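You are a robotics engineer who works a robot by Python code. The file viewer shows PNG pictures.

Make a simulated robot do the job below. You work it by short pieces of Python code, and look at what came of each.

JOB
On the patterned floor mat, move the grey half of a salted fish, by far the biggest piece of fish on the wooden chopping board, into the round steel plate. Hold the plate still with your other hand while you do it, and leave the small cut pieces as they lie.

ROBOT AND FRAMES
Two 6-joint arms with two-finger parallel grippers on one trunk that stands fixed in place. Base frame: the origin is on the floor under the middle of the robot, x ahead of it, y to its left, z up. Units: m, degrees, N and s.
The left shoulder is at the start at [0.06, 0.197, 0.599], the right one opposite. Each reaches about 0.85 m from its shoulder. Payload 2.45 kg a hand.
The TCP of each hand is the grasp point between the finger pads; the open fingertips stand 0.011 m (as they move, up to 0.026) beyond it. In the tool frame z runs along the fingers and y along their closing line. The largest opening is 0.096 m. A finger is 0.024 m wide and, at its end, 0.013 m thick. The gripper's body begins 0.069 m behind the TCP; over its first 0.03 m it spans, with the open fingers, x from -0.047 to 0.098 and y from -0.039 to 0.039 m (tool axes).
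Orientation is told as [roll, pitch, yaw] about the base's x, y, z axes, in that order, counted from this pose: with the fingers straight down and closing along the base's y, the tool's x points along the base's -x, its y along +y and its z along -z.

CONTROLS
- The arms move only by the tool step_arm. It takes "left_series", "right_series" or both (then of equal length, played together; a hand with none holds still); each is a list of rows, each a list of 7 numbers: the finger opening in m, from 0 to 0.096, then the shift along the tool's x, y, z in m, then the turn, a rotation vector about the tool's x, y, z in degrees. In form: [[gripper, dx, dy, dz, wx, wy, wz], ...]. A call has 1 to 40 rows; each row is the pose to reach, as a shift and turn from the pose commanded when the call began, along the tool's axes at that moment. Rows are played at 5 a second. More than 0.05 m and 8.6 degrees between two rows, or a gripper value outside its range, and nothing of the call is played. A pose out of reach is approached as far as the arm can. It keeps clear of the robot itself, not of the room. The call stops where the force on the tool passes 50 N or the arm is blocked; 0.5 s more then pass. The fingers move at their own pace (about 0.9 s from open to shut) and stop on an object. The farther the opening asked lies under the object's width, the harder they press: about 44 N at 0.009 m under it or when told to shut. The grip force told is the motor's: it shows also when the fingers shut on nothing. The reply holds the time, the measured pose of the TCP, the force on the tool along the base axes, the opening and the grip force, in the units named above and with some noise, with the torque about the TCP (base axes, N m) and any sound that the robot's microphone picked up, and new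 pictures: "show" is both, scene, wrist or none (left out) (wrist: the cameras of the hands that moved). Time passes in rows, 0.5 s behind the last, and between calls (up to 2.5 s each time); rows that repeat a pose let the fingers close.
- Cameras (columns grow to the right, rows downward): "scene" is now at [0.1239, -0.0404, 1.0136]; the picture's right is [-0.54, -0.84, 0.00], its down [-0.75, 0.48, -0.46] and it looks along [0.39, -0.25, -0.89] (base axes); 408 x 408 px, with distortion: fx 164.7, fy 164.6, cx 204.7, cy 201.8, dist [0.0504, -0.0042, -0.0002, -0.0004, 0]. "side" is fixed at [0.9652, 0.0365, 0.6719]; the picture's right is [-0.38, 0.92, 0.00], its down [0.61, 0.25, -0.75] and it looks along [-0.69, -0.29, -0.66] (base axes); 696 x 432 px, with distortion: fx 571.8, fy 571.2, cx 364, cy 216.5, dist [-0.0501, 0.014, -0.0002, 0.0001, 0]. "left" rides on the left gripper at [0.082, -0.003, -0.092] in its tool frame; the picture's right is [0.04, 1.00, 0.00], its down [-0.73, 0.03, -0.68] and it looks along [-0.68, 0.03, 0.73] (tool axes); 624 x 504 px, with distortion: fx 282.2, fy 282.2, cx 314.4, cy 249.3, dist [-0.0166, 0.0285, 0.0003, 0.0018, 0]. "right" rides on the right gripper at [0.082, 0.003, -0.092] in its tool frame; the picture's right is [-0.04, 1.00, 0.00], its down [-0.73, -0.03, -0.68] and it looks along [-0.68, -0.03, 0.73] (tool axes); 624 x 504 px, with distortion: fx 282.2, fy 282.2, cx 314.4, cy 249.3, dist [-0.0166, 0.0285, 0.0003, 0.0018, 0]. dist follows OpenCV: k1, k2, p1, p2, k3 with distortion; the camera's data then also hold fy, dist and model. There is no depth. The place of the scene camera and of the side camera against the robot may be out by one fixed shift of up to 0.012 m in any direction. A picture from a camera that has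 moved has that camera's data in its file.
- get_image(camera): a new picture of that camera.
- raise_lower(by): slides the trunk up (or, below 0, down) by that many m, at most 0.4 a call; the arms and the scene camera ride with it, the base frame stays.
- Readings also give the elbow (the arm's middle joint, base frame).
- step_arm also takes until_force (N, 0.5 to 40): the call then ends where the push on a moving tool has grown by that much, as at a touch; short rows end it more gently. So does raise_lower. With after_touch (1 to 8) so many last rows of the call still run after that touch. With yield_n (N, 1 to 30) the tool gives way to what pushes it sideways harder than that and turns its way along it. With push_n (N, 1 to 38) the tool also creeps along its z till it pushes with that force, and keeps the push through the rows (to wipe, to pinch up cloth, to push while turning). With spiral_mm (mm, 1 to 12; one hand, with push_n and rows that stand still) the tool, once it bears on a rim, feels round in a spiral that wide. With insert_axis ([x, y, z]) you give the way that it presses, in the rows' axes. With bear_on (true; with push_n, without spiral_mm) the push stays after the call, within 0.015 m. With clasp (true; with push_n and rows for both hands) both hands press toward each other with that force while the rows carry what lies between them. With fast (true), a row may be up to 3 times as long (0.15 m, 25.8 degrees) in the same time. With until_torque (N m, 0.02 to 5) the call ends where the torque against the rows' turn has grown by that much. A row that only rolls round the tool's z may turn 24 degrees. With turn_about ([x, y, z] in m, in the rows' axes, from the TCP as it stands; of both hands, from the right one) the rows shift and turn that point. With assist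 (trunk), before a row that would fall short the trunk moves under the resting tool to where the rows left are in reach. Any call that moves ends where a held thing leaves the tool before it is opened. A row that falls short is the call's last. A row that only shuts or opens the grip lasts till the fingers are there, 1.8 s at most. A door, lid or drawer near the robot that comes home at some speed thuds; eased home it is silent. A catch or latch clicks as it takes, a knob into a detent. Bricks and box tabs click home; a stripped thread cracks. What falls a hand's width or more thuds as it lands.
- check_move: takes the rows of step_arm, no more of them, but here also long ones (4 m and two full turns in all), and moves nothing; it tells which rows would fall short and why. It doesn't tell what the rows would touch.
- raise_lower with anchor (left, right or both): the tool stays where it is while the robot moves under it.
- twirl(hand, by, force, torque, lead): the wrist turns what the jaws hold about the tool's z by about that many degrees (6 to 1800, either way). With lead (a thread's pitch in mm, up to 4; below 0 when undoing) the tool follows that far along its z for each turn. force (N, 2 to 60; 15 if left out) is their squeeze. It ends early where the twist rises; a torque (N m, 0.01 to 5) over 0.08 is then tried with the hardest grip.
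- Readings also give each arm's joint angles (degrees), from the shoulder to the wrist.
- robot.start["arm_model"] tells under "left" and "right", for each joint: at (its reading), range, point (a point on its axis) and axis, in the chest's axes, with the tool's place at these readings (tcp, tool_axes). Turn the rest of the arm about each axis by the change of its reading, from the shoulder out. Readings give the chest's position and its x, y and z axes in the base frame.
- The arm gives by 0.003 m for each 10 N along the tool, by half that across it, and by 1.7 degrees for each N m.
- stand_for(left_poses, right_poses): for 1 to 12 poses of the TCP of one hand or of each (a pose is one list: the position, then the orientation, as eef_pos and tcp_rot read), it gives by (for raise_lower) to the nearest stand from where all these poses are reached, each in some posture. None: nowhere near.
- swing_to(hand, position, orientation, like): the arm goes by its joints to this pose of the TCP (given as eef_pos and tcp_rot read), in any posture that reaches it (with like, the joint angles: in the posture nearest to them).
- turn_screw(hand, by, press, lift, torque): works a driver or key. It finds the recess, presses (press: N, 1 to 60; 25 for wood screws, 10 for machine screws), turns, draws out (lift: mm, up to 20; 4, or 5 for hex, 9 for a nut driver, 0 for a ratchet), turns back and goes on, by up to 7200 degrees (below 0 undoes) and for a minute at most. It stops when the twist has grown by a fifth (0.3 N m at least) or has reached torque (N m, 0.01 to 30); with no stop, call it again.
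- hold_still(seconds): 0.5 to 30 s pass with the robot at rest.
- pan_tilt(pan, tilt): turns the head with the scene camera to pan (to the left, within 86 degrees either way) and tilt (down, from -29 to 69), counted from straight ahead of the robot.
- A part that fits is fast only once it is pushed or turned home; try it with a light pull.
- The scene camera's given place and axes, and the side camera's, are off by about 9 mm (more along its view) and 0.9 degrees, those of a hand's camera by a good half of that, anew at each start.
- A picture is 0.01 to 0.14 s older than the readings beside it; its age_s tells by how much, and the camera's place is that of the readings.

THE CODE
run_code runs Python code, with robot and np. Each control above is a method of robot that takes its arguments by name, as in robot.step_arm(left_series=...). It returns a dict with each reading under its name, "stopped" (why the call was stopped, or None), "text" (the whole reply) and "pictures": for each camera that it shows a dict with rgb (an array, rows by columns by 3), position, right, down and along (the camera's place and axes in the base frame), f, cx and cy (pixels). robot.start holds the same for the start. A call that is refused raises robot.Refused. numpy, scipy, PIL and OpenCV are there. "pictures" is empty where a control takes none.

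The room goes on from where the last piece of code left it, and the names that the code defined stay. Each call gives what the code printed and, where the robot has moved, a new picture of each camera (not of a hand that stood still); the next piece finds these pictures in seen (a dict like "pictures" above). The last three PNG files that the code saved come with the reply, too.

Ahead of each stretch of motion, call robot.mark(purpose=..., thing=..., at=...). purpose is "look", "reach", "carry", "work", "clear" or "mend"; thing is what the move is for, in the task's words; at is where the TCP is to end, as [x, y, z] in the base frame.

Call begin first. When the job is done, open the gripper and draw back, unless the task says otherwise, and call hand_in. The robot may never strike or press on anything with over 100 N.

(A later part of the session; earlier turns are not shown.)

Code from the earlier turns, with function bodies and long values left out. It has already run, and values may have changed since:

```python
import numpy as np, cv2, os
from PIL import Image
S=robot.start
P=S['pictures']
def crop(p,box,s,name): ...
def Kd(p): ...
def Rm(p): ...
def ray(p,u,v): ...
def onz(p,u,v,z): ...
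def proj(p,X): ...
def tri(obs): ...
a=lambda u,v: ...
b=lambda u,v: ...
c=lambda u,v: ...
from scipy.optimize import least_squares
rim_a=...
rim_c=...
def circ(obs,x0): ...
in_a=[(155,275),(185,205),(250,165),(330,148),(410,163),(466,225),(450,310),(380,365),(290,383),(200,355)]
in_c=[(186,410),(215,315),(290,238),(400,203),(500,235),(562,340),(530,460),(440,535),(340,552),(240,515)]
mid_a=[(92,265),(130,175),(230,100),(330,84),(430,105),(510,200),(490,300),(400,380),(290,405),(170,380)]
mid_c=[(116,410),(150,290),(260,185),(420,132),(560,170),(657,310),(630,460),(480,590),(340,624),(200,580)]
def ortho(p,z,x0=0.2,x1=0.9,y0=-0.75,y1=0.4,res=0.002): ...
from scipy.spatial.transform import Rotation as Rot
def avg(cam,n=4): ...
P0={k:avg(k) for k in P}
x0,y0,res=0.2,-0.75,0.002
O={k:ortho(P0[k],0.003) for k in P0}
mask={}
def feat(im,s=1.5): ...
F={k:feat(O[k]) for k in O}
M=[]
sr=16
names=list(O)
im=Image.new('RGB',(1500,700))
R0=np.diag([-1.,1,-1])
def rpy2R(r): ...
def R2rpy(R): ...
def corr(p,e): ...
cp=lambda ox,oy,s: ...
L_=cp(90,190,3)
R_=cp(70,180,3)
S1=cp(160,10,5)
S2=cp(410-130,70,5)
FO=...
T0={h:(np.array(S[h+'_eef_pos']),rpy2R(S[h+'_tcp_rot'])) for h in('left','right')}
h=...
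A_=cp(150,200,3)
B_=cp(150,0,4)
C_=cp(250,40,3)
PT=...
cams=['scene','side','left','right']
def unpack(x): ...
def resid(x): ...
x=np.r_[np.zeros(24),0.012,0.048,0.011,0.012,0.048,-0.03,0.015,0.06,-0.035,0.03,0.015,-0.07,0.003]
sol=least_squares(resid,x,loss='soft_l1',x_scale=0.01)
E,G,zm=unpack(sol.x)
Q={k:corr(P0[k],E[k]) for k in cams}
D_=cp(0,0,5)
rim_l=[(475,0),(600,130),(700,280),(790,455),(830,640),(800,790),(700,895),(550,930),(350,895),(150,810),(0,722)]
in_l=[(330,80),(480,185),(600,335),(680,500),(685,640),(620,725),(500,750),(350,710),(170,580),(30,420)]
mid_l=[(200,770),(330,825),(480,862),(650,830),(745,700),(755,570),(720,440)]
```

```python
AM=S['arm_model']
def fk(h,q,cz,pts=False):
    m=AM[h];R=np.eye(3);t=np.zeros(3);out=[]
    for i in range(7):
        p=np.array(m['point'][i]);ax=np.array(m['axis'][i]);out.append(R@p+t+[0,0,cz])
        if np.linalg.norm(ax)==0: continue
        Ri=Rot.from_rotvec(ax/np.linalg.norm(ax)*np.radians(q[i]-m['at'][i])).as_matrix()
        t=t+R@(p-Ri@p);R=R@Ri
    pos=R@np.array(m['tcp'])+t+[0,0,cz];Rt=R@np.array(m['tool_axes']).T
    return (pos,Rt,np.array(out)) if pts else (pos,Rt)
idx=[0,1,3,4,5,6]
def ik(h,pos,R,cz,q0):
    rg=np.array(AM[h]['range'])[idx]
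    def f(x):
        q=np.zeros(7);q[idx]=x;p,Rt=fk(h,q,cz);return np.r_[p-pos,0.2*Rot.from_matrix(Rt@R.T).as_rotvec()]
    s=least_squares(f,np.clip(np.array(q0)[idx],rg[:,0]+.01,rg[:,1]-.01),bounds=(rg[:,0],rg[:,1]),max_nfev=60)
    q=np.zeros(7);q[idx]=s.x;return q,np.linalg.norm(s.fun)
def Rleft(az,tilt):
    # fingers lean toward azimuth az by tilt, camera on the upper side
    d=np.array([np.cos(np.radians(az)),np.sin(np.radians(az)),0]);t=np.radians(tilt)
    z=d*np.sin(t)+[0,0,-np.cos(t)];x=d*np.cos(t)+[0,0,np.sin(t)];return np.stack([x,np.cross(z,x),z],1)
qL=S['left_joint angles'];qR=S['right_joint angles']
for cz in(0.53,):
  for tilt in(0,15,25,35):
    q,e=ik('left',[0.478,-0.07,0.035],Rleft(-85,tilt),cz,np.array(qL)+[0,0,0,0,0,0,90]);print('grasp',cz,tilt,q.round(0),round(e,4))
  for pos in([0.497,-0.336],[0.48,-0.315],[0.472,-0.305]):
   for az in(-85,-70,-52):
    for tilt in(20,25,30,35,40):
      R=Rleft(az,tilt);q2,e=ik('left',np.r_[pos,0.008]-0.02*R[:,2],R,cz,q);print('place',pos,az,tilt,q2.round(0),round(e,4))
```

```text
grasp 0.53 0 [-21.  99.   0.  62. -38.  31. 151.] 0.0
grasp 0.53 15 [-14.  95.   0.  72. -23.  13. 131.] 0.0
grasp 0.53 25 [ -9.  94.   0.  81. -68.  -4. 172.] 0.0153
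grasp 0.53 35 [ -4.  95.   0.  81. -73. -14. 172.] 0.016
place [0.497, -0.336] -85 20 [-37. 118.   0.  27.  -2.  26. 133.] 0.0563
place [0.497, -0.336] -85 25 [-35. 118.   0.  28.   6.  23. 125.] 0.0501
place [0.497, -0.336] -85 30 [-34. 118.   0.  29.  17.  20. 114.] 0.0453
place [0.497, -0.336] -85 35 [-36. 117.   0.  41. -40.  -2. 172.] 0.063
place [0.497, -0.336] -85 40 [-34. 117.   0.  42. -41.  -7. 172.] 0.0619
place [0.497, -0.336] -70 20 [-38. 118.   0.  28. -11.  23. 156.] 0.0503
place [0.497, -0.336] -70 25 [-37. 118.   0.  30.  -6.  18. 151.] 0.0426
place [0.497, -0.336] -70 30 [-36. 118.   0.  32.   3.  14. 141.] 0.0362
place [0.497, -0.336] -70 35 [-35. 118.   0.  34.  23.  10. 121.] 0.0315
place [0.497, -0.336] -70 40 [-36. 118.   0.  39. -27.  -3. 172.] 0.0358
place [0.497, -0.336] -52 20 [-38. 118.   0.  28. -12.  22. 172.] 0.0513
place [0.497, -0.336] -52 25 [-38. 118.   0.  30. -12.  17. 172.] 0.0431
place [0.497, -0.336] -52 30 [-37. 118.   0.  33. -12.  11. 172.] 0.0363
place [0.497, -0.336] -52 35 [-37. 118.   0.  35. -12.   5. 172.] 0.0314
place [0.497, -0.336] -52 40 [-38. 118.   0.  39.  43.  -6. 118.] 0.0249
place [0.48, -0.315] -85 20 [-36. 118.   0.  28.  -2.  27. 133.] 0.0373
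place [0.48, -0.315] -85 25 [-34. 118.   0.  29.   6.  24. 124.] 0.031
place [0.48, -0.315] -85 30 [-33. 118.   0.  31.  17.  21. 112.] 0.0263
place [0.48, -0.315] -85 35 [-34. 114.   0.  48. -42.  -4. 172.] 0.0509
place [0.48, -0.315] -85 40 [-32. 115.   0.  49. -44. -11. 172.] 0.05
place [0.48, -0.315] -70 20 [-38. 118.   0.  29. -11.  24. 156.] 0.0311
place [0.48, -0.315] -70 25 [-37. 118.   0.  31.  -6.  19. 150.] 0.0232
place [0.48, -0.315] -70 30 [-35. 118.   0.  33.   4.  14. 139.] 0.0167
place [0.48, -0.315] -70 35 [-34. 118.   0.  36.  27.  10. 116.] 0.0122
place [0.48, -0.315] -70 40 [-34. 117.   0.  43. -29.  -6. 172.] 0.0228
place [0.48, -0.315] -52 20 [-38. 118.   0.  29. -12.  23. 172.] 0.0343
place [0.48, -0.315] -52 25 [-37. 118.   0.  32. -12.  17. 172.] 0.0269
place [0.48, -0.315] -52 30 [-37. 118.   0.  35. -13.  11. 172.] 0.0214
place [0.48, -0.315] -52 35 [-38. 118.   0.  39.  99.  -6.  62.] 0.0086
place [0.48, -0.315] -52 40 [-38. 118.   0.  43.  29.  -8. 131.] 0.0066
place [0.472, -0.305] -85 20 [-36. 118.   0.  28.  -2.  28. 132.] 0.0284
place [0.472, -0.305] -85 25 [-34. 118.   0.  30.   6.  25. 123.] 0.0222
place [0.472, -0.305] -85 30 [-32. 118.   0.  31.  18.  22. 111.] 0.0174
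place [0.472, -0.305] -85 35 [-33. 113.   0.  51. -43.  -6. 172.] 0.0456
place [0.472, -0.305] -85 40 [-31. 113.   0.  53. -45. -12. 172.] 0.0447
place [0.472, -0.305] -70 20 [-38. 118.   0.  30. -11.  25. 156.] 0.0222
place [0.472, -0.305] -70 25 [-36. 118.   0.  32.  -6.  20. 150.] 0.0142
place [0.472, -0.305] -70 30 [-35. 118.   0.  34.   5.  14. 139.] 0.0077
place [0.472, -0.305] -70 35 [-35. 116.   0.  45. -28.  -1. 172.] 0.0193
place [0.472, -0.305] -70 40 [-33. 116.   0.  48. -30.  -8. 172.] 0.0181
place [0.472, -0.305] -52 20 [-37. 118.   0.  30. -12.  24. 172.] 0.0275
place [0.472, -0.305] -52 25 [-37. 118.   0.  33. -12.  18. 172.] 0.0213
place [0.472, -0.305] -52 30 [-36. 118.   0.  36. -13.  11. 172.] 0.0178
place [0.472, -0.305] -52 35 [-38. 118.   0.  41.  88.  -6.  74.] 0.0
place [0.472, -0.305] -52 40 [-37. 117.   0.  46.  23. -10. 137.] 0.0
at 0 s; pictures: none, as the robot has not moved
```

```python
C=np.array([0.497,-0.336])
def maxreach(az,tilt,cz,z=0.008):
    best=None
    for q0 in([-37,115,0,45,10,-15,140],[-37,115,0,45,90,10,50],[-37,115,0,45,-90,-10,-120]):
        R=Rleft(az,tilt);u=np.array([-0.62,0.785])
        for r in np.arange(0,0.09,0.005):
            q,e=ik('left',np.r_[C+u*r,z]-0.02*R[:,2],R,cz,q0)
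            if e<3e-4:
                if best is None or r<best[0]-1e-6: best=(r,q.round(0))
                break
    return best
for az in(-75,-65,-55,-45):
    for tilt in(25,30,35,40,45,50,55):
        print(az,tilt,maxreach(az,tilt,0.523))
```

```text
-75 25 (np.float64(0.06), array([-35., 117.,   0.,  33.,  -0.,  23., 139.]))
-75 30 (np.float64(0.05), array([-34., 118.,   0.,  33.,  11.,  18., 127.]))
-75 35 (np.float64(0.045), array([-32., 117.,   0.,  36.,  32.,  14., 105.]))
-75 40 (np.float64(0.04), array([-30., 118.,   0.,  37.,  60.,  13.,  76.]))
-75 45 (np.float64(0.045), array([-28., 117.,   0.,  43.,  94.,  16.,  40.]))
-75 50 (np.float64(0.05), array([-26., 117.,   0.,  46., 110.,  21.,  22.]))
-75 55 (np.float64(0.06), array([-23., 118.,   0.,  50., 117.,  28.,  11.]))
-65 25 (np.float64(0.055), array([-37., 117.,   0.,  34., -12.,  19., 161.]))
-65 30 (np.float64(0.045), array([-36., 117.,   0.,  36.,  -5.,  13., 154.]))
-65 35 (np.float64(0.035), array([-35., 118.,   0.,  37.,  15.,   7., 133.]))
-65 40 (np.float64(0.035), array([-33., 117.,   0.,  42., 106.,   5.,  40.]))
-65 45 (np.float64(0.035), array([-32., 117.,   0.,  45., 135.,  12.,  10.]))
-65 50 (np.float64(0.04), array([-30., 118.,   0.,  48., 142.,  20.,   1.]))
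-65 55 (np.float64(0.05), array([-27., 118.,   0.,  52., 144.,  29.,  -4.]))
-55 25 (np.float64(0.05), array([-39., 118.,   0.,  33., 155., -19.,   5.]))
-55 30 (np.float64(0.04), array([-38., 118.,   0.,  36., 148., -12.,  11.]))
-55 35 (np.float64(0.035), array([-38., 117.,   0.,  40., 111.,  -5.,  47.]))
-55 40 (np.float64(0.03), array([-37., 118.,   0.,  42.,  19.,  -6., 139.]))
-55 45 (np.float64(0.03), array([-35., 118.,   0.,  46.,  -2., -14., 159.]))
-55 50 (np.float64(0.04), array([-34., 117.,   0.,  52.,  -9., -24., 163.]))
-55 55 (np.float64(0.055), array([-32., 118.,   0.,  57., -12., -35., 164.]))
-45 25 (np.float64(0.055), array([-41., 117.,   0.,  37., 137., -19.,  33.]))
-45 30 (np.float64(0.045), array([-41., 117.,   0.,  39., 118., -13.,  52.]))
-45 35 (np.float64(0.035), array([-41., 118.,   0.,  40.,  89., -11.,  80.]))
-45 40 (np.float64(0.035), array([-40., 117.,   0.,  45.,  45., -14., 124.]))
-45 45 (np.float64(0.035), array([-39., 118.,   0.,  48.,  24., -20., 143.]))
-45 50 (np.float64(0.045), array([-38., 118.,   0.,  54.,  13., -30., 154.]))
-45 55 (np.float64(0.065), array([-37., 118.,   0.,  61.,   6., -41., 159.]))
at 0 s; pictures: none, as the robot has not moved
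```

```python
def Rright(phi,al):
    e=np.array([np.cos(np.radians(phi)),np.sin(np.radians(phi)),0]);a_=np.radians(al)
    z=-e*np.cos(a_)+[0,0,-np.sin(a_)];y=-e*np.sin(a_)+[0,0,np.cos(a_)];return np.stack([np.cross(y,z),y,z],1),e
for phi in(-110,-120,-130,-140,-150):
    for al in(25,30,35,40,45):
        R,e=Rright(phi,al);pos=np.r_[C,0.028]+e*0.124-0.011*R[:,2]
        q,er=ik('right',pos,R,0.523,qR);print(phi,al,q.round(0),round(er,4),fk('right',q,0.523,True)[2][[3,5]].round(2).tolist())
for tilt in(25,30,33):
  for q0 in([-9,94,0,81,90,10,10],[-9,94,0,81,-90,-10,-160]):
    R=Rleft(-96,tilt);print('grasp',tilt,ik('left',[0.479,-0.064,0.038],R,0.523,q0))
u=np.array([-0.62,0.785])
for az in(-72,-66):
  for tilt in(30,33):
    for r in(0.035,0.04,0.045,0.05,0.055,0.06):
        R=Rleft(az,tilt);pos=np.r_[C+u*r,0.032]
        q,e=ik('left',pos,R,0.523,[-35,115,0,40,20,10,120])
        print(az,tilt,r,q.round(0),round(e,4),robot.stand_for(left_poses=[list(pos)+list(R2rpy(R))])['by'])
```

```text
-110 25 [  60.  102.    0.   13. -143.  -86.  129.] 0.0406 [[0.22, -0.42, 0.33], [0.35, -0.61, 0.16]]
-110 30 [  59.  102.    0.   13. -146.  -84.  130.] 0.0307 [[0.22, -0.42, 0.33], [0.36, -0.61, 0.17]]
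-110 35 [  58.  101.    0.   13. -149.  -82.  131.] 0.0209 [[0.23, -0.42, 0.34], [0.37, -0.61, 0.18]]
-110 40 [  57.  100.    0.   13. -152.  -81.  132.] 0.0113 [[0.24, -0.42, 0.34], [0.38, -0.61, 0.19]]
-110 45 [  56.  100.    0.   13. -155.  -79.  134.] 0.002 [[0.24, -0.42, 0.35], [0.4, -0.61, 0.19]]
-120 25 [  63.  105.    0.   13. -138.  -86.  129.] 0.0137 [[0.2, -0.42, 0.32], [0.32, -0.61, 0.14]]
-120 30 [  62.  104.    0.   13. -141.  -84.  131.] 0.0041 [[0.21, -0.42, 0.32], [0.33, -0.61, 0.15]]
-120 35 [  61.   94.    0.   32. -142.  -73.  126.] 0.0 [[0.22, -0.45, 0.37], [0.34, -0.61, 0.16]]
-120 40 [  60.   88.    0.   44. -144.  -64.  125.] 0.0 [[0.23, -0.46, 0.4], [0.35, -0.6, 0.18]]
-120 45 [  59.   84.    0.   52. -145.  -56.  125.] 0.0 [[0.24, -0.47, 0.43], [0.35, -0.59, 0.19]]
-130 25 [  66.   94.    0.   43. -129.  -73.  117.] 0.0 [[0.19, -0.46, 0.37], [0.28, -0.59, 0.13]]
-130 30 [  65.   89.    0.   52. -130.  -65.  115.] 0.0 [[0.2, -0.47, 0.39], [0.29, -0.59, 0.14]]
-130 35 [  64.   85.    0.   59. -130.  -58.  114.] 0.0 [[0.21, -0.48, 0.42], [0.29, -0.58, 0.16]]
-130 40 [  63.   81.    0.   65. -131.  -51.  114.] 0.0 [[0.21, -0.48, 0.44], [0.3, -0.57, 0.18]]
-130 45 [  61.   78.    0.   69. -131.  -45.  115.] 0.0 [[0.22, -0.48, 0.46], [0.31, -0.56, 0.19]]
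-140 25 [  69.   87.    0.   65. -116.  -62.  103.] 0.0 [[0.18, -0.49, 0.4], [0.24, -0.55, 0.13]]
-140 30 [  68.   84.    0.   70. -116.  -56.  102.] 0.0 [[0.19, -0.49, 0.42], [0.25, -0.55, 0.14]]
-140 35 [  66.   80.    0.   75. -114.  -50.  101.] 0.0 [[0.2, -0.49, 0.44], [0.26, -0.54, 0.16]]
-140 40 [  65.   78.    0.   79. -113.  -44.  100.] 0.0 [[0.2, -0.49, 0.46], [0.27, -0.53, 0.18]]
-140 45 [  63.   75.    0.   83. -112.  -37.  100.] 0.0 [[0.21, -0.49, 0.47], [0.28, -0.52, 0.19]]
-150 25 [  71.   85.    0.   79. -101.  -58.   88.] 0.0 [[0.17, -0.49, 0.41], [0.21, -0.5, 0.13]]
-150 30 [ 69.  82.   0.  84. -98. -52.  86.] 0.0 [[0.18, -0.5, 0.43], [0.22, -0.5, 0.14]]
-150 35 [ 68.  79.   0.  88. -95. -47.  84.] 0.0 [[0.19, -0.5, 0.45], [0.22, -0.49, 0.16]]
-150 40 [ 66.  76.   0.  91. -91. -41.  82.] 0.0 [[0.2, -0.5, 0.46], [0.24, -0.49, 0.18]]
-150 45 [ 64.  74.   0.  94. -87. -36.  80.] 0.0 [[0.21, -0.5, 0.48], [0.25, -0.48, 0.19]]
grasp 25 (array([-7.9232, 93.7691,  0.    , 72.6636, 18.6089, 16.265 , 74.4007]), np.float64(8.41919448865132e-12))
grasp 25 (array([  -7.9359,   93.7624,    0.    ,   72.6902, -161.3503,  -16.2564,
       -105.6287]), np.float64(4.3483511739452886e-11))
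grasp 30 (array([-5.3863, 94.2083,  0.    , 72.2259, 33.1865, 18.5684, 57.9667]), np.float64(1.897264513220337e-08))
grasp 30 (array([  -5.4013,   94.2016,    0.    ,   72.2469, -146.77  ,  -18.5657,
       -122.0636]), np.float64(6.469231887775657e-14))
grasp 33 (array([-3.8812, 94.648 ,  0.    , 71.6642, 39.5812, 20.6357, 50.4912]), np.float64(1.1004028701204834e-13))
grasp 33 (array([  -3.8968,   94.6411,    0.    ,   71.683 , -140.3784,  -20.6354,
       -129.5354]), np.float64(5.893746767727368e-09))
-72 30 0.035 [-36. 118.   0.  31.   6.  18. 137.] 0.0108 None
-72 30 0.04 [-35. 118.   0.  31.   6.  18. 137.] 0.0072 None
-72 30 0.045 [-35. 118.   0.  31.   6.  18. 136.] 0.0037 None
-72 30 0.05 [-35. 118.   0.  31.   6.  18. 136.] 0.0001 None
-72 30 0.055 [-35. 116.   0.  36.   7.  16. 135.] 0.0 None
-72 30 0.06 [-35. 115.   0.  40.   8.  14. 133.] 0.0 None
-72 33 0.035 [-35. 118.   0.  32.  15.  15. 128.] 0.0078 None
-72 33 0.04 [-35. 118.   0.  32.  15.  15. 127.] 0.0042 None
-72 33 0.045 [-34. 118.   0.  33.  15.  15. 127.] 0.0006 None
-72 33 0.05 [-34. 117.   0.  36.  18.  13. 124.] 0.0 None
-72 33 0.055 [-34. 115.   0.  40.  21.  11. 120.] 0.0 None
-72 33 0.06 [-34. 114.   0.  43.  26.  10. 115.] 0.0 None
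-66 30 0.035 [-37. 118.   0.  32.  -3.  16. 152.] 0.0083 None
-66 30 0.04 [-37. 118.   0.  32.  -3.  16. 151.] 0.0047 None
-66 30 0.045 [-36. 118.   0.  32.  -3.  16. 151.] 0.0011 None
-66 30 0.05 [-36. 117.   0.  35.  -3.  14. 151.] 0.0 None
-66 30 0.055 [-36. 115.   0.  39.  -4.  12. 152.] 0.0 None
-66 30 0.06 [-36. 114.   0.  42.  -4.  10. 152.] 0.0 None
-66 33 0.035 [-36. 118.   0.  33.   4.  12. 144.] 0.005 None
-66 33 0.04 [-36. 118.   0.  33.   4.  12. 143.] 0.0014 None
-66 33 0.045 [-36. 117.   0.  36.   5.  11. 142.] 0.0 None
-66 33 0.05 [-36. 115.   0.  40.   7.   8. 140.] 0.0 None
-66 33 0.055 [-35. 114.   0.  43.  10.   6. 138.] 0.0 None
-66 33 0.06 [-35. 113.   0.  46.  14.   5. 133.] 0.0 None
at 0 s; pictures: scene, side
```

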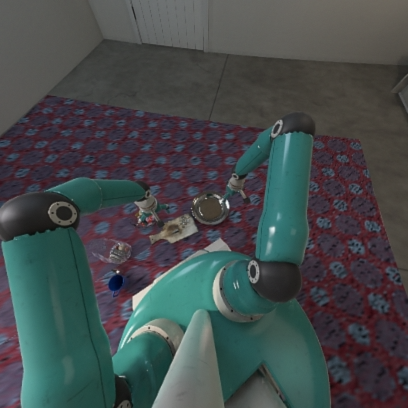

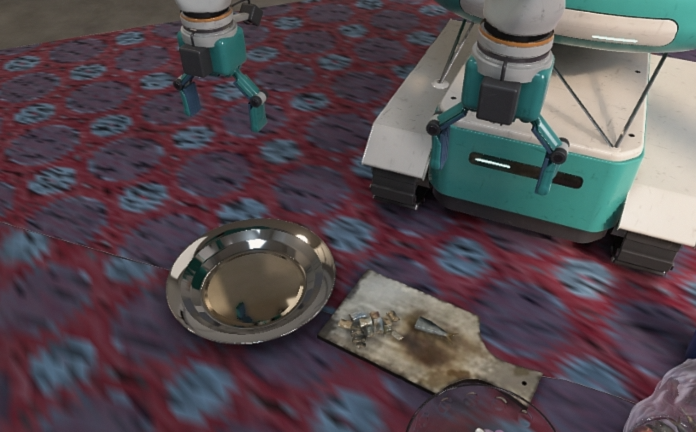

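```python
def row(p0,Rc,p,R,g): return [float(g)]+list(map(float,Rc.T@(np.array(p)-p0)))+list(map(float,np.degrees(Rot.from_matrix(Rc.T@R).as_rotvec())))
pL,RL=T0['left'];pR,RR=T0['right'];up=np.array([0,0,0.074])
g=np.array([0.479,-0.064,0.038])
print(robot.stand_for(left_poses=[list(g)+list(R2rpy(Rleft(-96,30)))])['text'])
R,e=Rright(-135,30);pos=np.r_[C,0.028]+e*0.124-0.011*R[:,2]
print(robot.stand_for(right_poses=[list(pos)+list(R2rpy(R))])['text'])
print(robot.check_move(right_series=[row(pR,RR,pos+up,R,0.02)])['text'])
for r in(0.04,0.05,0.06,0.08,0.10,0.12,0.15):
    R=Rleft(-66,32);pos=np.r_[C+u*r,0.032]
    print(r,robot.stand_for(left_poses=[list(pos)+list(R2rpy(R))])['text'],robot.check_move(left_series=[row(pL,RL,g+up,Rleft(-96,30),0.02),row(pL,RL,pos+up+[0,0,0.05],R,0.02),row(pL,RL,pos+up,R,0.02)]))
```

```text
by: 0.0
by: None
every row is in reach
0.04 by: None {'stopped': None, 'text': "left hand would fall short: row 2, 3 (row 2: the arm would meet the robot's body; short by 0.124 m and 15.0 degrees; no clear posture reaches the last pose from here; with assist the robot looks for a place from which the rows are in reach)", 'left hand would fall short': "row 2, 3 (row 2: the arm would meet the robot's body; short by 0.124 m and 15.0 degrees; no clear posture reaches the last pose from here; with assist the robot looks for a place from which the rows are in reach)", 'pictures': {}}
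0.05 by: None {'stopped': None, 'text': "left hand would fall short: row 2, 3 (row 2: the arm would meet the robot's body; short by 0.117 m and 15.0 degrees; no clear posture reaches the last pose from here; with assist the robot looks for a place from which the rows are in reach)", 'left hand would fall short': "row 2, 3 (row 2: the arm would meet the robot's body; short by 0.117 m and 15.0 degrees; no clear posture reaches the last pose from here; with assist the robot looks for a place from which the rows are in reach)", 'pictures': {}}
0.06 by: None {'stopped': None, 'text': "left hand would fall short: row 2, 3 (row 2: the arm would meet the robot's body; short by 0.111 m and 14.0 degrees; no clear posture reaches the last pose from here; with assist the robot looks for a place from which the rows are in reach)", 'left hand would fall short': "row 2, 3 (row 2: the arm would meet the robot's body; short by 0.111 m and 14.0 degrees; no clear posture reaches the last pose from here; with assist the robot looks for a place from which the rows are in reach)", 'pictures': {}}
0.08 by: None {'stopped': None, 'text': "left hand would fall short: row 2, 3 (row 2: the arm would meet the robot's body; short by 0.097 m and 14.0 degrees; no clear posture reaches the last pose from here; with assist the robot looks for a place from which the rows are in reach)", 'left hand would fall short': "row 2, 3 (row 2: the arm would meet the robot's body; short by 0.097 m and 14.0 degrees; no clear posture reaches the last pose from here; with assist the robot looks for a place from which the rows are in reach)", 'pictures': {}}
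0.1 by: None {'stopped': None, 'text': "left hand would fall short: row 2, 3 (row 2: the arm would meet the robot's body; short by 0.085 m and 13.0 degrees; no clear posture reaches the last pose from here; with assist the robot looks for a place from which the rows are in reach)", 'left hand would fall short': "row 2, 3 (row 2: the arm would meet the robot's body; short by 0.085 m and 13.0 degrees; no clear posture reaches the last pose from here; with assist the robot looks for a place from which the rows are in reach)", 'pictures': {}}
0.12 by: None {'stopped': None, 'text': "left hand would fall short: row 2, 3 (row 2: the arm would meet the robot's body; short by 0.073 m and 12.0 degrees; no clear posture reaches the last pose from here; it does with the tool turned by [-27.0, 8.0, -11.0] degrees about the base axes; with assist the robot looks for a place from which the rows are in reach)", 'left hand would fall short': "row 2, 3 (row 2: the arm would meet the robot's body; short by 0.073 m and 12.0 degrees; no clear posture reaches the last pose from here; it does with the tool turned by [-27.0, 8.0, -11.0] degrees about the base axes; with assist the robot looks for a place from which the rows are in reach)", 'pictures': {}}
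0.15 by: None {'stopped': None, 'text': "left hand would fall short: row 2, 3 (row 2: the arm would meet the robot's body; short by 0.058 m and 10.0 degrees; no clear posture reaches the last pose from here; it does with the tool turned by [-27.0, 8.0, -11.0] degrees about the base axes; with assist the robot looks for a place from which the rows are in reach)", 'left hand would fall short': "row 2, 3 (row 2: the arm would meet the robot's body; short by 0.058 m and 10.0 degrees; no clear posture reaches the last pose from here; it does with the tool turned by [-27.0, 8.0, -11.0] degrees about the base axes; with assist the robot looks for a place from which the rows are in reach)", 'pictures': {}}
at 0 s; pictures: scene, side
```

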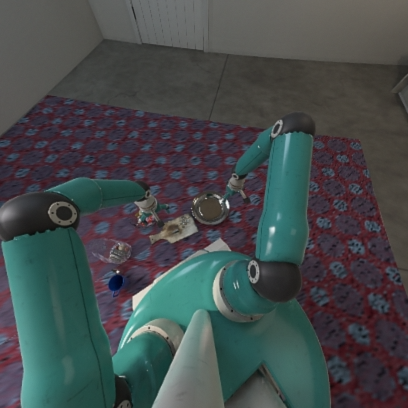

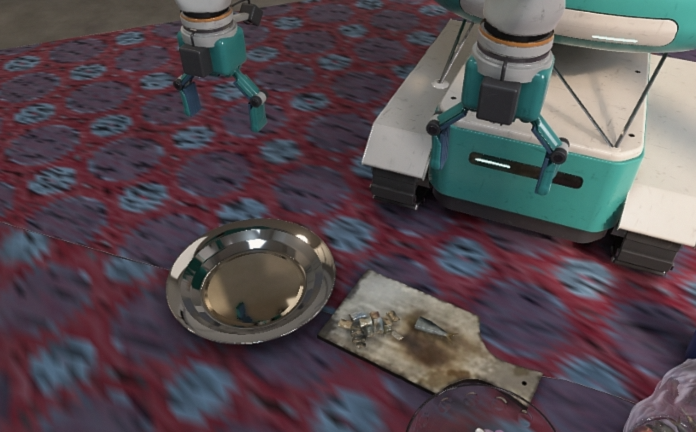

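```python
czn=0.5982-0.002
def chk(h,qs):
    p0,Rc=T0[h];rows=[row(p0,Rc,*fk(h,q,czn),0.03) for q in qs]
    return robot.check_move(**{h+'_series':rows})['text']
for j1 in(-10,-20,-25,-30,-35,-40,-45,-50):
    j2s=list(range(76,119,2))
    qs=[[j1,j2,0,55,-20,25,60] for j2 in j2s]
    t=chk('left',qs);print(j1,t[:200])
```

```text
-10 left hand would fall short: row 22 (row 22: the arm would meet the robot's body; short by 0.006 m and 0.0 degrees; no clear posture reaches the last pose from here; with assist the robot looks for a p
-20 left hand would fall short: row 15, 16, 17, 18, 19, 20, 21, 22 (row 15: the arm would meet the robot's body; short by 0.012 m and 1.0 degrees; no clear posture reaches the last pose from here; with as
-25 left hand would fall short: row 8, 9, 10, 11, 12, 13, 14, 15, 16, 17, 18, 19, 20, 21, 22 (row 8: the arm would meet the robot's body; short by 0.017 m and 1.0 degrees; no clear posture reaches the las
-30 left hand would fall short: row 1, 2, 3, 4, 5, 6, 7, 8, 9, 10, 11, 12, 13, 14, 15, 16, 17, 18, 19, 20, 21, 22 (row 1: the arm would meet the robot's body; short by 0.011 m and 2.0 degrees; no clear po
-35 left hand would fall short: row 1, 2, 3, 4, 5, 6, 7, 8, 9, 10, 11, 12, 13, 14, 15, 16, 17, 18, 19, 20, 21, 22 (row 1: the arm would meet the robot's body; short by 0.09 m and 13.0 degrees; no clear po
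-40 left hand would fall short: row 1, 2, 3, 4, 5, 6, 7, 8, 9, 10, 11, 12, 13, 14, 15, 16, 17, 18, 19, 20, 21, 22 (row 1: the arm would meet the robot's body; short by 0.155 m and 19.0 degrees; no clear p
-45 left hand would fall short: row 1, 2, 3, 4, 5, 6, 7, 8, 9, 10, 11, 12, 13, 14, 15, 16, 17, 18, 19, 20, 21, 22 (row 1: the arm would meet the robot's body; short by 0.209 m and 24.0 degrees; no clear p
-50 left hand would fall short: row 1, 2, 3, 4, 5, 6, 7, 8, 9, 10, 11, 12, 13, 14, 15, 16, 17, 18, 19, 20, 21, 22 (row 1: the arm would meet the robot's body; short by 0.258 m and 27.0 degrees; no clear p
at 0 s; pictures: scene, side
```

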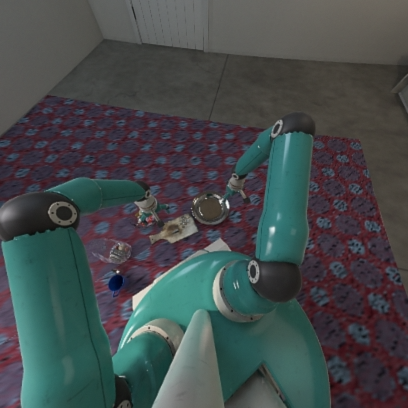

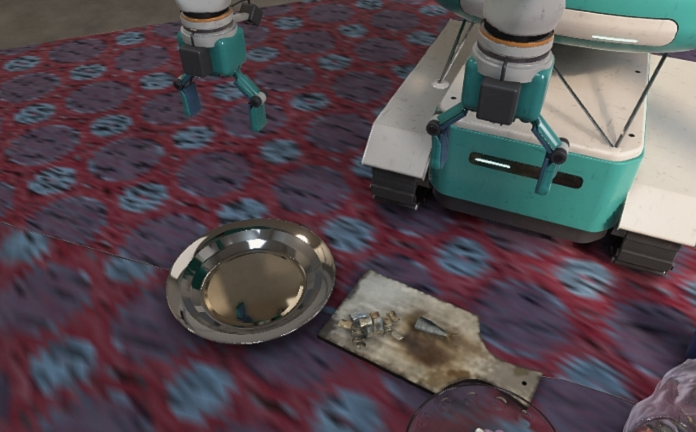

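```python
import re
lim=[]
for j1 in range(-8,-33,-2):
    guess=np.interp(-j1,[8,10,20,25,30,35],[118,117,103,88,75,60])
    j2s=[j for j in np.arange(guess-6,guess+7,0.5) if j<=117.6]
    t=chk('left',[[j1+8,j2s[0],0,55,-20,25,60]]+[[j1,j2,0,55,-20,25,60] for j2 in j2s])
    m=re.search(r'row (\d+)',t)
    if m:
        k=int(m.group(1))-2;lim.append((j1,j2s[k]-1.0));print(j1,j2s[k],t[t.find('('):][:90])
    else: lim.append((j1,j2s[-1]));print(j1,'ok',j2s[-1])
lim=np.array(lim)
from scipy.optimize import minimize
j2max=lambda j1:np.interp(-j1,-lim[:,0],lim[:,1])
def best(z,cz=0.523):
    def P_(x):
        q=np.r_[x[0],x[1],0,x[2],x[3],x[4],0];p,R=fk('left',q,cz);return p+0.022*R[:,2],R
    s=minimize(lambda x:1000*np.linalg.norm(P_(x)[0][:2]-C),[-18,103,45,60,30],bounds=[(-32,-8),(50,117),(6,140),(-160,160),(-110,110)],constraints=[{'type':'eq','fun':lambda x:1000*(P_(x)[0][2]-z)},{'type':'ineq','fun':lambda x:j2max(x[0])-x[1]}],method='SLSQP',options={'maxiter':300})
    p,R=P_(s.x);return s.x.round(1),p,round(s.fun),np.degrees(np.arccos(-R[2,2])).round(),np.degrees(np.arctan2(R[1,2],R[0,2])).round()
for z in(0.008,0.02,0.03,0.04,0.06,0.08,0.1,0.15,0.2): print(z,best(z))
```

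```text
-8 ok 117.5
-10 ok 117.5
-12 ok 117.2
-14 117.4 (row 26: the arm would meet the robot's body; short by 0.006 m and 0.0 degrees; no clear p
-16 115.1 (row 27: the arm would meet the robot's body; short by 0.003 m and 0.0 degrees; the last p
-18 109.8 (row 22: the arm would meet the robot's body; short by 0.003 m and 0.0 degrees; no clear p
-20 103.5 (row 15: the arm would meet the robot's body; short by 0.006 m and 1.0 degrees; no clear p
-22 97.5 (row 15: the arm would meet the robot's body; short by 0.006 m and 0.0 degrees; no clear p
-24 92.0 (row 16: the arm would meet the robot's body; short by 0.007 m and 1.0 degrees; no clear p
-26 86.9 (row 17: the arm would meet the robot's body; short by 0.007 m and 0.0 degrees; no clear p
-28 81.2 (row 16: the arm would meet the robot's body; short by 0.006 m and 0.0 degrees; no clear p
-30 75.5 (row 15: the arm would meet the robot's body; short by 0.008 m and 1.0 degrees; no clear p
-32 69.5 (row 15: the arm would meet the robot's body; short by 0.006 m and 0.0 degrees; no clear p
0.008 (array([-14.9, 115.4,  50.5, 101.7,  31.7]), array([ 0.4789, -0.2482,  0.008 ]), 90, np.float64(56.0), np.float64(-78.0))
0.02 (array([-16. , 114.1,  51.3, 101.5,  32. ]), array([ 0.4813, -0.2557,  0.02  ]), 82, np.float64(57.0), np.float64(-79.0))
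0.03 (array([-16. , 114.1,  50.5, 100.6,  34.2]), array([ 0.4833, -0.2617,  0.03  ]), 76, np.float64(59.0), np.float64(-80.0))
0.04 (array([-16. , 114.1,  49.7,  99.8,  36.3]), array([ 0.4852, -0.2671,  0.04  ]), 70, np.float64(61.0), np.float64(-80.0))
0.06 (array([-16. , 114.1,  48.1,  98.4,  40.5]), array([ 0.4883, -0.2767,  0.06  ]), 60, np.float64(66.0), np.float64(-82.0))
0.08 (array([-16. , 114.1,  46.6,  97.3,  44.6]), array([ 0.4906, -0.2846,  0.08  ]), 52, np.float64(70.0), np.float64(-83.0))
0.1 (array([-16. , 114. ,  45.2,  96.4,  48.4]), array([ 0.4925, -0.291 ,  0.1   ]), 45, np.float64(74.0), np.float64(-84.0))
0.15 (array([-18. , 108.8,  49. ,  95.6,  52. ]), array([ 0.4955, -0.3041,  0.15  ]), 32, np.float64(77.0), np.float64(-87.0))
0.2 (array([-19.6, 103.8,  52.4,  94.9,  55.6]), array([ 0.497 , -0.3133,  0.2   ]), 23, np.float64(81.0), np.float64(-90.0))
at 0 s; pictures: scene, side
```

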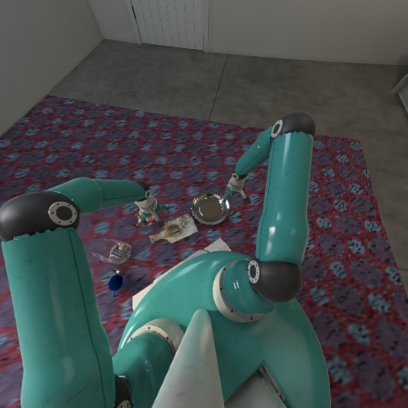

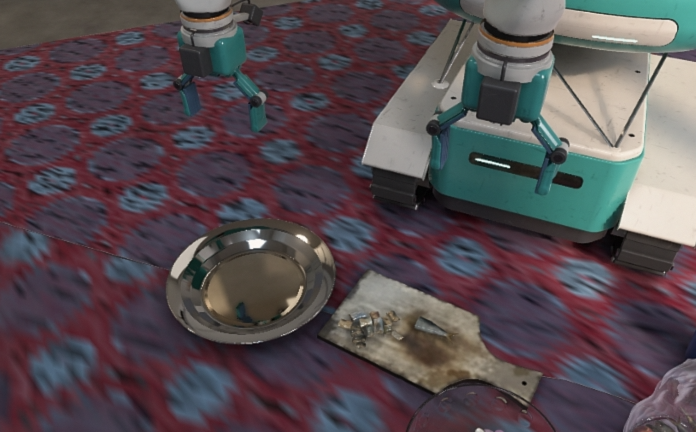

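```python
def Rrim(az,al,s):
    # fingers point toward azimuth az, al degrees below level; closing line upright; s picks the camera's side
    d=np.array([np.cos(np.radians(az)),np.sin(np.radians(az)),0]);a_=np.radians(al)
    z=d*np.cos(a_)+[0,0,-np.sin(a_)];y=s*(d*np.sin(a_)+[0,0,np.cos(a_)]);return np.stack([np.cross(y,z),y,z],1)
ev=lambda phi:np.array([np.cos(np.radians(phi)),np.sin(np.radians(phi)),0])
for phi in(100,110,115,120,125,130):
  for dev in(0,-10,-20):
    for al in(25,30,35,40):
        R=Rrim(phi-180+dev,al,-1);pos=np.r_[C,0.028]+ev(phi)*0.124-0.011*R[:,2]
        q,er=ik('left',pos,R,0.523,[-14,112,0,60,110,35,-60])
        m=j2max(q[0])-q[1]
        if er<1e-3 and m>-3: print(phi,dev,al,q.round(0),round(er,4),'margin',round(m,1),fk('left',q,0.523,True)[2][[3,4,5]].round(2).tolist(),R[:,0].round(2))
for az,t in((84,0),(-96,0),(180,20)):
    R=Rleft(az,t);q,er=ik('right',[0.479,-0.07,0.036],R,0.523,[-10,90,0,70,30,20,0 if az==180 else (90 if az>0 else -90)]);print(az,t,q.round(0),er,fk('right',q,0.523,True)[2][[3,4,5]].round(2).tolist())
for y in(-0.3,-0.35,-0.4,-0.42,-0.44,-0.46,-0.48,-0.5): print(y,robot.stand_for(right_poses=[[0.5,y,0.03,0,0,0]])['by'],ik('right',[0.5,y,0.03],R0,0.523,qR)[1].round(4))
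```

```text
100 0 25 [ -8. 115.   0.  53.  99.  42. -78.] 0.0 margin 2.7 [[0.35, 0.1, 0.38], [0.4, 0.06, 0.3], [0.44, -0.01, 0.13]] [-0.98 -0.17  0.  ]
100 0 30 [-10. 112.   0.  57. 101.  37. -78.] 0.0 margin 5.7 [[0.35, 0.09, 0.4], [0.4, 0.06, 0.32], [0.44, -0.02, 0.14]] [-0.98 -0.17  0.  ]
100 0 35 [-13. 109.   0.  60. 101.  32. -78.] 0.0 margin 7.6 [[0.36, 0.09, 0.41], [0.41, 0.05, 0.34], [0.44, -0.03, 0.16]] [-0.98 -0.17  0.  ]
100 0 40 [-15. 107.   0.  62. 101.  26. -75.] 0.0 margin 8.0 [[0.36, 0.08, 0.43], [0.41, 0.04, 0.35], [0.44, -0.04, 0.18]] [-0.98 -0.17 -0.  ]
100 -10 30 [ -9. 115.   0.  44.  75.  41. -58.] 0.0 margin 2.3 [[0.34, 0.09, 0.38], [0.41, 0.06, 0.31], [0.48, -0.01, 0.14]] [-1. -0.  0.]
100 -10 35 [-11. 112.   0.  49.  74.  36. -57.] 0.0 margin 5.1 [[0.35, 0.09, 0.39], [0.41, 0.05, 0.33], [0.48, -0.02, 0.16]] [-1. -0.  0.]
100 -10 40 [-13. 110.   0.  52.  71.  31. -53.] 0.0 margin 6.7 [[0.35, 0.08, 0.41], [0.42, 0.04, 0.35], [0.48, -0.04, 0.18]] [-1. -0.  0.]
100 -20 40 [-13. 116.   0.  35.  49.  42. -36.] 0.0 margin 1.3 [[0.34, 0.08, 0.38], [0.41, 0.04, 0.33], [0.51, -0.04, 0.18]] [-0.98  0.17  0.  ]
110 0 25 [-12. 113.   0.  67. 127.  46. -99.] 0.0 margin 4.1 [[0.35, 0.08, 0.39], [0.38, 0.05, 0.31], [0.38, -0.02, 0.13]] [-0.94 -0.34 -0.  ]
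110 0 30 [ -14.  110.    0.   70.  131.   42. -100.] 0.0 margin 5.6 [[0.35, 0.08, 0.41], [0.39, 0.04, 0.33], [0.39, -0.03, 0.14]] [-0.94 -0.34  0.  ]
110 0 35 [ -17.  108.    0.   72.  134.   36. -101.] 0.0 margin 4.3 [[0.35, 0.07, 0.43], [0.39, 0.03, 0.34], [0.39, -0.04, 0.16]] [-0.94 -0.34  0.  ]
110 0 40 [ -19.  106.    0.   73.  138.   31. -101.] 0.0 margin -0.6 [[0.35, 0.06, 0.44], [0.39, 0.02, 0.36], [0.39, -0.05, 0.18]] [-0.94 -0.34 -0.  ]
110 -10 25 [ -9. 114.   0.  59. 105.  43. -85.] 0.0 margin 3.7 [[0.35, 0.09, 0.38], [0.39, 0.06, 0.31], [0.42, -0.01, 0.13]] [-0.98 -0.17  0.  ]
110 -10 30 [-12. 111.   0.  63. 108.  38. -86.] 0.0 margin 6.3 [[0.35, 0.09, 0.4], [0.4, 0.05, 0.32], [0.42, -0.02, 0.14]] [-0.98 -0.17  0.  ]
110 -10 35 [-14. 109.   0.  65. 110.  33. -86.] 0.0 margin 7.8 [[0.36, 0.08, 0.42], [0.4, 0.04, 0.34], [0.42, -0.03, 0.16]] [-0.98 -0.17  0.  ]
110 -10 40 [-16. 107.   0.  67. 111.  27. -84.] 0.0 margin 6.3 [[0.36, 0.07, 0.43], [0.4, 0.03, 0.36], [0.42, -0.04, 0.18]] [-0.98 -0.17 -0.  ]
110 -20 25 [ -8. 117.   0.  47.  81.  45. -66.] 0.0 margin 0.9 [[0.34, 0.1, 0.37], [0.4, 0.06, 0.3], [0.45, -0.01, 0.13]] [-1. -0. -0.]
110 -20 30 [-10. 113.   0.  52.  82.  40. -67.] 0.0 margin 4.2 [[0.35, 0.09, 0.39], [0.41, 0.05, 0.32], [0.45, -0.02, 0.14]] [-1. -0.  0.]
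110 -20 35 [-13. 111.   0.  55.  82.  34. -65.] 0.0 margin 6.4 [[0.35, 0.08, 0.41], [0.41, 0.05, 0.33], [0.45, -0.03, 0.16]] [-1. -0.  0.]
110 -20 40 [-15. 108.   0.  58.  81.  29. -62.] 0.0 margin 7.0 [[0.36, 0.08, 0.42], [0.41, 0.03, 0.35], [0.45, -0.04, 0.18]] [-1. -0.  0.]
115 0 25 [ -15.  113.    0.   71.  139.   51. -105.] 0.0 margin 1.8 [[0.34, 0.07, 0.39], [0.37, 0.03, 0.31], [0.36, -0.03, 0.13]] [-0.91 -0.42  0.  ]
115 0 30 [ -17.  111.    0.   74.  143.   46. -106.] 0.0 margin -0.1 [[0.35, 0.06, 0.41], [0.37, 0.02, 0.33], [0.36, -0.04, 0.14]] [-0.91 -0.42  0.  ]
115 -10 25 [-12. 113.   0.  65. 119.  45. -95.] 0.0 margin 4.0 [[0.35, 0.09, 0.39], [0.38, 0.05, 0.31], [0.39, -0.02, 0.13]] [-0.97 -0.26 -0.  ]
115 -10 30 [-14. 111.   0.  68. 123.  40. -96.] 0.0 margin 5.9 [[0.35, 0.08, 0.41], [0.39, 0.04, 0.33], [0.39, -0.03, 0.14]] [-0.97 -0.26 -0.  ]
115 -10 35 [-16. 108.   0.  70. 126.  35. -97.] 0.0 margin 5.2 [[0.35, 0.07, 0.42], [0.39, 0.03, 0.34], [0.4, -0.04, 0.16]] [-0.97 -0.26 -0.  ]
115 -10 40 [-19. 106.   0.  72. 129.  30. -97.] 0.0 margin 0.4 [[0.35, 0.06, 0.44], [0.39, 0.02, 0.36], [0.4, -0.05, 0.18]] [-0.97 -0.26 -0.  ]
115 -20 25 [-10. 114.   0.  56.  96.  43. -79.] 0.0 margin 3.0 [[0.35, 0.09, 0.38], [0.39, 0.06, 0.3], [0.43, -0.01, 0.13]] [-1.   -0.09 -0.  ]
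115 -20 30 [-12. 112.   0.  60.  98.  38. -80.] 0.0 margin 5.7 [[0.35, 0.09, 0.4], [0.4, 0.05, 0.32], [0.43, -0.02, 0.14]] [-1.   -0.09  0.  ]
115 -20 35 [-14. 109.   0.  63. 100.  33. -79.] 0.0 margin 7.2 [[0.36, 0.08, 0.42], [0.4, 0.04, 0.34], [0.43, -0.03, 0.16]] [-1.   -0.09  0.  ]
115 -20 40 [-17. 107.   0.  65. 100.  28. -77.] 0.0 margin 5.7 [[0.36, 0.07, 0.43], [0.4, 0.03, 0.36], [0.43, -0.05, 0.18]] [-1.   -0.09  0.  ]
120 -10 25 [ -14.  113.    0.   70.  132.   49. -103.] 0.0 margin 2.6 [[0.34, 0.07, 0.39], [0.37, 0.03, 0.31], [0.36, -0.03, 0.13]] [-0.94 -0.34 -0.  ]
120 -10 30 [ -17.  111.    0.   73.  136.   44. -104.] 0.0 margin 1.6 [[0.35, 0.06, 0.41], [0.38, 0.02, 0.33], [0.37, -0.04, 0.14]] [-0.94 -0.34  0.  ]
120 -10 35 [ -19.  108.    0.   74.  140.   39. -104.] 0.0 margin -3.0 [[0.35, 0.06, 0.43], [0.38, 0.01, 0.34], [0.37, -0.05, 0.16]] [-0.94 -0.34  0.  ]
120 -20 25 [-11. 114.   0.  63. 111.  44. -90.] 0.0 margin 3.7 [[0.35, 0.09, 0.39], [0.39, 0.05, 0.31], [0.4, -0.02, 0.13]] [-0.98 -0.17  0.  ]
120 -20 30 [-14. 111.   0.  66. 114.  39. -91.] 0.0 margin 5.6 [[0.35, 0.08, 0.41], [0.39, 0.04, 0.33], [0.4, -0.03, 0.14]] [-0.98 -0.17  0.  ]
120 -20 35 [-16. 109.   0.  69. 117.  34. -91.] 0.0 margin 5.2 [[0.35, 0.07, 0.42], [0.39, 0.03, 0.34], [0.4, -0.04, 0.16]] [-0.98 -0.17  0.  ]
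120 -20 40 [-19. 107.   0.  70. 119.  29. -91.] 0.0 margin 0.2 [[0.35, 0.06, 0.44], [0.39, 0.02, 0.36], [0.4, -0.05, 0.18]] [-0.98 -0.17 -0.  ]
125 -20 25 [-14. 114.   0.  68. 124.  47. -99.] 0.0 margin 2.8 [[0.34, 0.07, 0.39], [0.38, 0.03, 0.31], [0.37, -0.03, 0.13]] [-0.97 -0.26 -0.  ]
125 -20 30 [ -16.  111.    0.   71.  128.   42. -100.] 0.0 margin 2.2 [[0.35, 0.07, 0.41], [0.38, 0.03, 0.33], [0.37, -0.04, 0.14]] [-0.97 -0.26 -0.  ]
125 -20 35 [ -19.  109.    0.   73.  131.   37. -100.] 0.0 margin -2.4 [[0.35, 0.06, 0.43], [0.38, 0.01, 0.34], [0.38, -0.05, 0.16]] [-0.97 -0.26 -0.  ]
84 0 [ -4.  87.   0.  83. -62.  23. 160.] 5.338190822113385e-13 [[0.4, -0.17, 0.51], [0.45, -0.14, 0.44], [0.48, -0.07, 0.26]]
-96 0 [ -4.  87.   0.  83. -62.  23. -20.] 1.6573095971656125e-09 [[0.39, -0.17, 0.51], [0.45, -0.14, 0.44], [0.48, -0.07, 0.26]]
180 20 [ -3.  97.   0.  55. -23.  53.  24.] 1.3783337981189325e-10 [[0.39, -0.16, 0.46], [0.46, -0.13, 0.4], [0.55, -0.07, 0.24]]
-0.3 0.0 0.0
-0.35 0.0 0.0
-0.4 None 0.0
-0.42 None 0.0
-0.44 None 0.0
-0.46 None 0.0
-0.48 None 0.0
-0.5 None 0.0
at 0 s; pictures: scene, side
```

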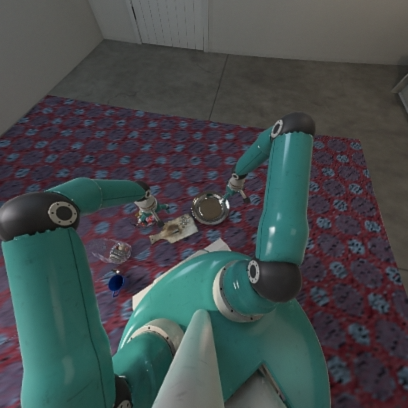

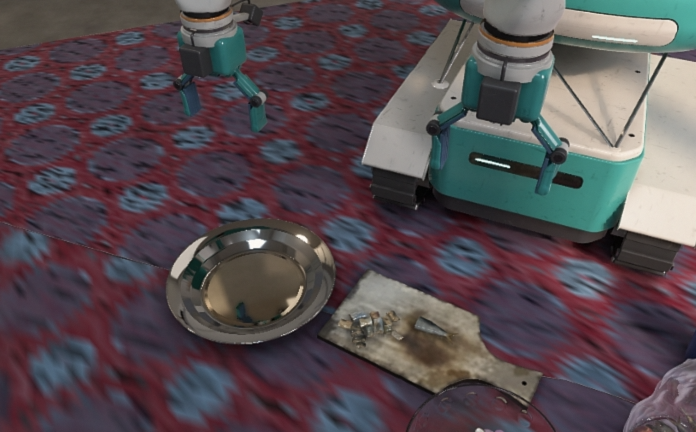

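```python
corner=np.array([-0.012,0,0.0255])
def best2(z,tilt,cz=0.523):
    def P_(x):
        q=np.r_[x[0],x[1],0,x[2],x[3],x[4],0];p,R=fk('left',q,cz)
        az=np.degrees(np.arctan2(R[1,2],R[0,2]));t=np.degrees(np.arccos(-R[2,2]));Rr=Rleft(az,t);return p+Rr@corner,az,t
    s=minimize(lambda x:1000*np.linalg.norm(P_(x)[0][:2]-C),[-16,112,50,100,30],bounds=[(-32,-8),(50,117),(6,140),(-160,160),(-110,110)],constraints=[{'type':'eq','fun':lambda x:[1000*(P_(x)[0][2]-z),P_(x)[2]-tilt]},{'type':'ineq','fun':lambda x:j2max(x[0])-x[1]}],method='SLSQP',options={'maxiter':300})
    return s.x.round(1),P_(s.x)[0],round(P_(s.x)[1]),round(s.fun)
for z in(0.014,0.02):
    for t in(45,48,51,54,57,60): print(z,t,best2(z,t))
for az in(-96,-90):
  for t in(50,55):
    R=Rleft(az,t);q,e=ik('left',np.array([0.4815,-0.044,0.01])-R@corner,R,0.523,[5,100,0,62,60,40,20]);print(az,t,q.round(0),e,fk('left',q,0.523,True)[2][[3,4,5]].round(3).tolist())
crop(P0['left'],(280,80,624,290),4,'a.png')
crop(P0['side'],(390,320,696,432),4,'b.png')
crop(P0['left'],(255,60,325,110),16,'c.png')
```

```text
0.014 45 (array([-17.7, 109.5,  49. ,  65.9,  25.1]), array([ 0.4904, -0.2313,  0.014 ]), -86, 105)
0.014 48 (array([-17.2, 110.9,  47.9,  71.7,  26.9]), array([ 0.4898, -0.2384,  0.014 ]), -86, 98)
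0.014 51 (array([-16.7, 112.3,  46.6,  76.7,  28.9]), array([ 0.4892, -0.2448,  0.014 ]), -85, 92)
0.014 54 (array([-16.1, 113.9,  45.3,  81.2,  31.1]), array([ 0.4885, -0.2504,  0.014 ]), -84, 86)
0.014 57 (array([-16. , 114.1,  48.7,  94.2,  32.3]), array([ 0.4843, -0.255 ,  0.014 ]), -81, 82)
0.014 60 (array([-15.5, 114.7,  51. , 103.4,  35. ]), array([ 0.481 , -0.2564,  0.014 ]), -79, 81)
0.02 45 (array([-18. , 108.8,  49.2,  64.3,  25.6]), array([ 0.4917, -0.2328,  0.02  ]), -87, 103)
0.02 48 (array([-17.6, 110. ,  48.7,  71.2,  27. ]), array([ 0.4906, -0.2399,  0.02  ]), -86, 96)
0.02 51 (array([-17. , 111.4,  47.4,  76.2,  29.1]), array([ 0.49  , -0.2463,  0.02  ]), -86, 90)
0.02 54 (array([-16.4, 113. ,  46.1,  80.7,  31.2]), array([ 0.4894, -0.252 ,  0.02  ]), -85, 84)
0.02 57 (array([-16. , 114.1,  46.3,  87.5,  33.1]), array([ 0.4876, -0.257 ,  0.02  ]), -83, 80)
0.02 60 (array([-16. , 114.1,  50.8, 101.9,  34.8]), array([ 0.4832, -0.26  ,  0.02  ]), -79, 77)
-96 50 [ 8. 99.  0. 64. 50. 39. 31.] 5.131693913717971e-12 [[0.382, 0.211, 0.429], [0.443, 0.192, 0.355], [0.501, 0.137, 0.178]]
-96 55 [ 10. 101.   0.  59.  51.  45.  30.] 1.581740416946135e-08 [[0.376, 0.217, 0.411], [0.439, 0.202, 0.337], [0.502, 0.15, 0.162]]
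-90 50 [ 8. 97.  0. 70. 62. 34. 23.] 9.46926124031695e-10 [[0.384, 0.217, 0.437], [0.438, 0.196, 0.358], [0.482, 0.138, 0.178]]
-90 55 [11. 99.  0. 66. 61. 40. 22.] 8.539328308727716e-13 [[0.378, 0.225, 0.42], [0.434, 0.207, 0.341], [0.482, 0.152, 0.162]]
at 0 s; pictures: a.png, b.png, c.png
```

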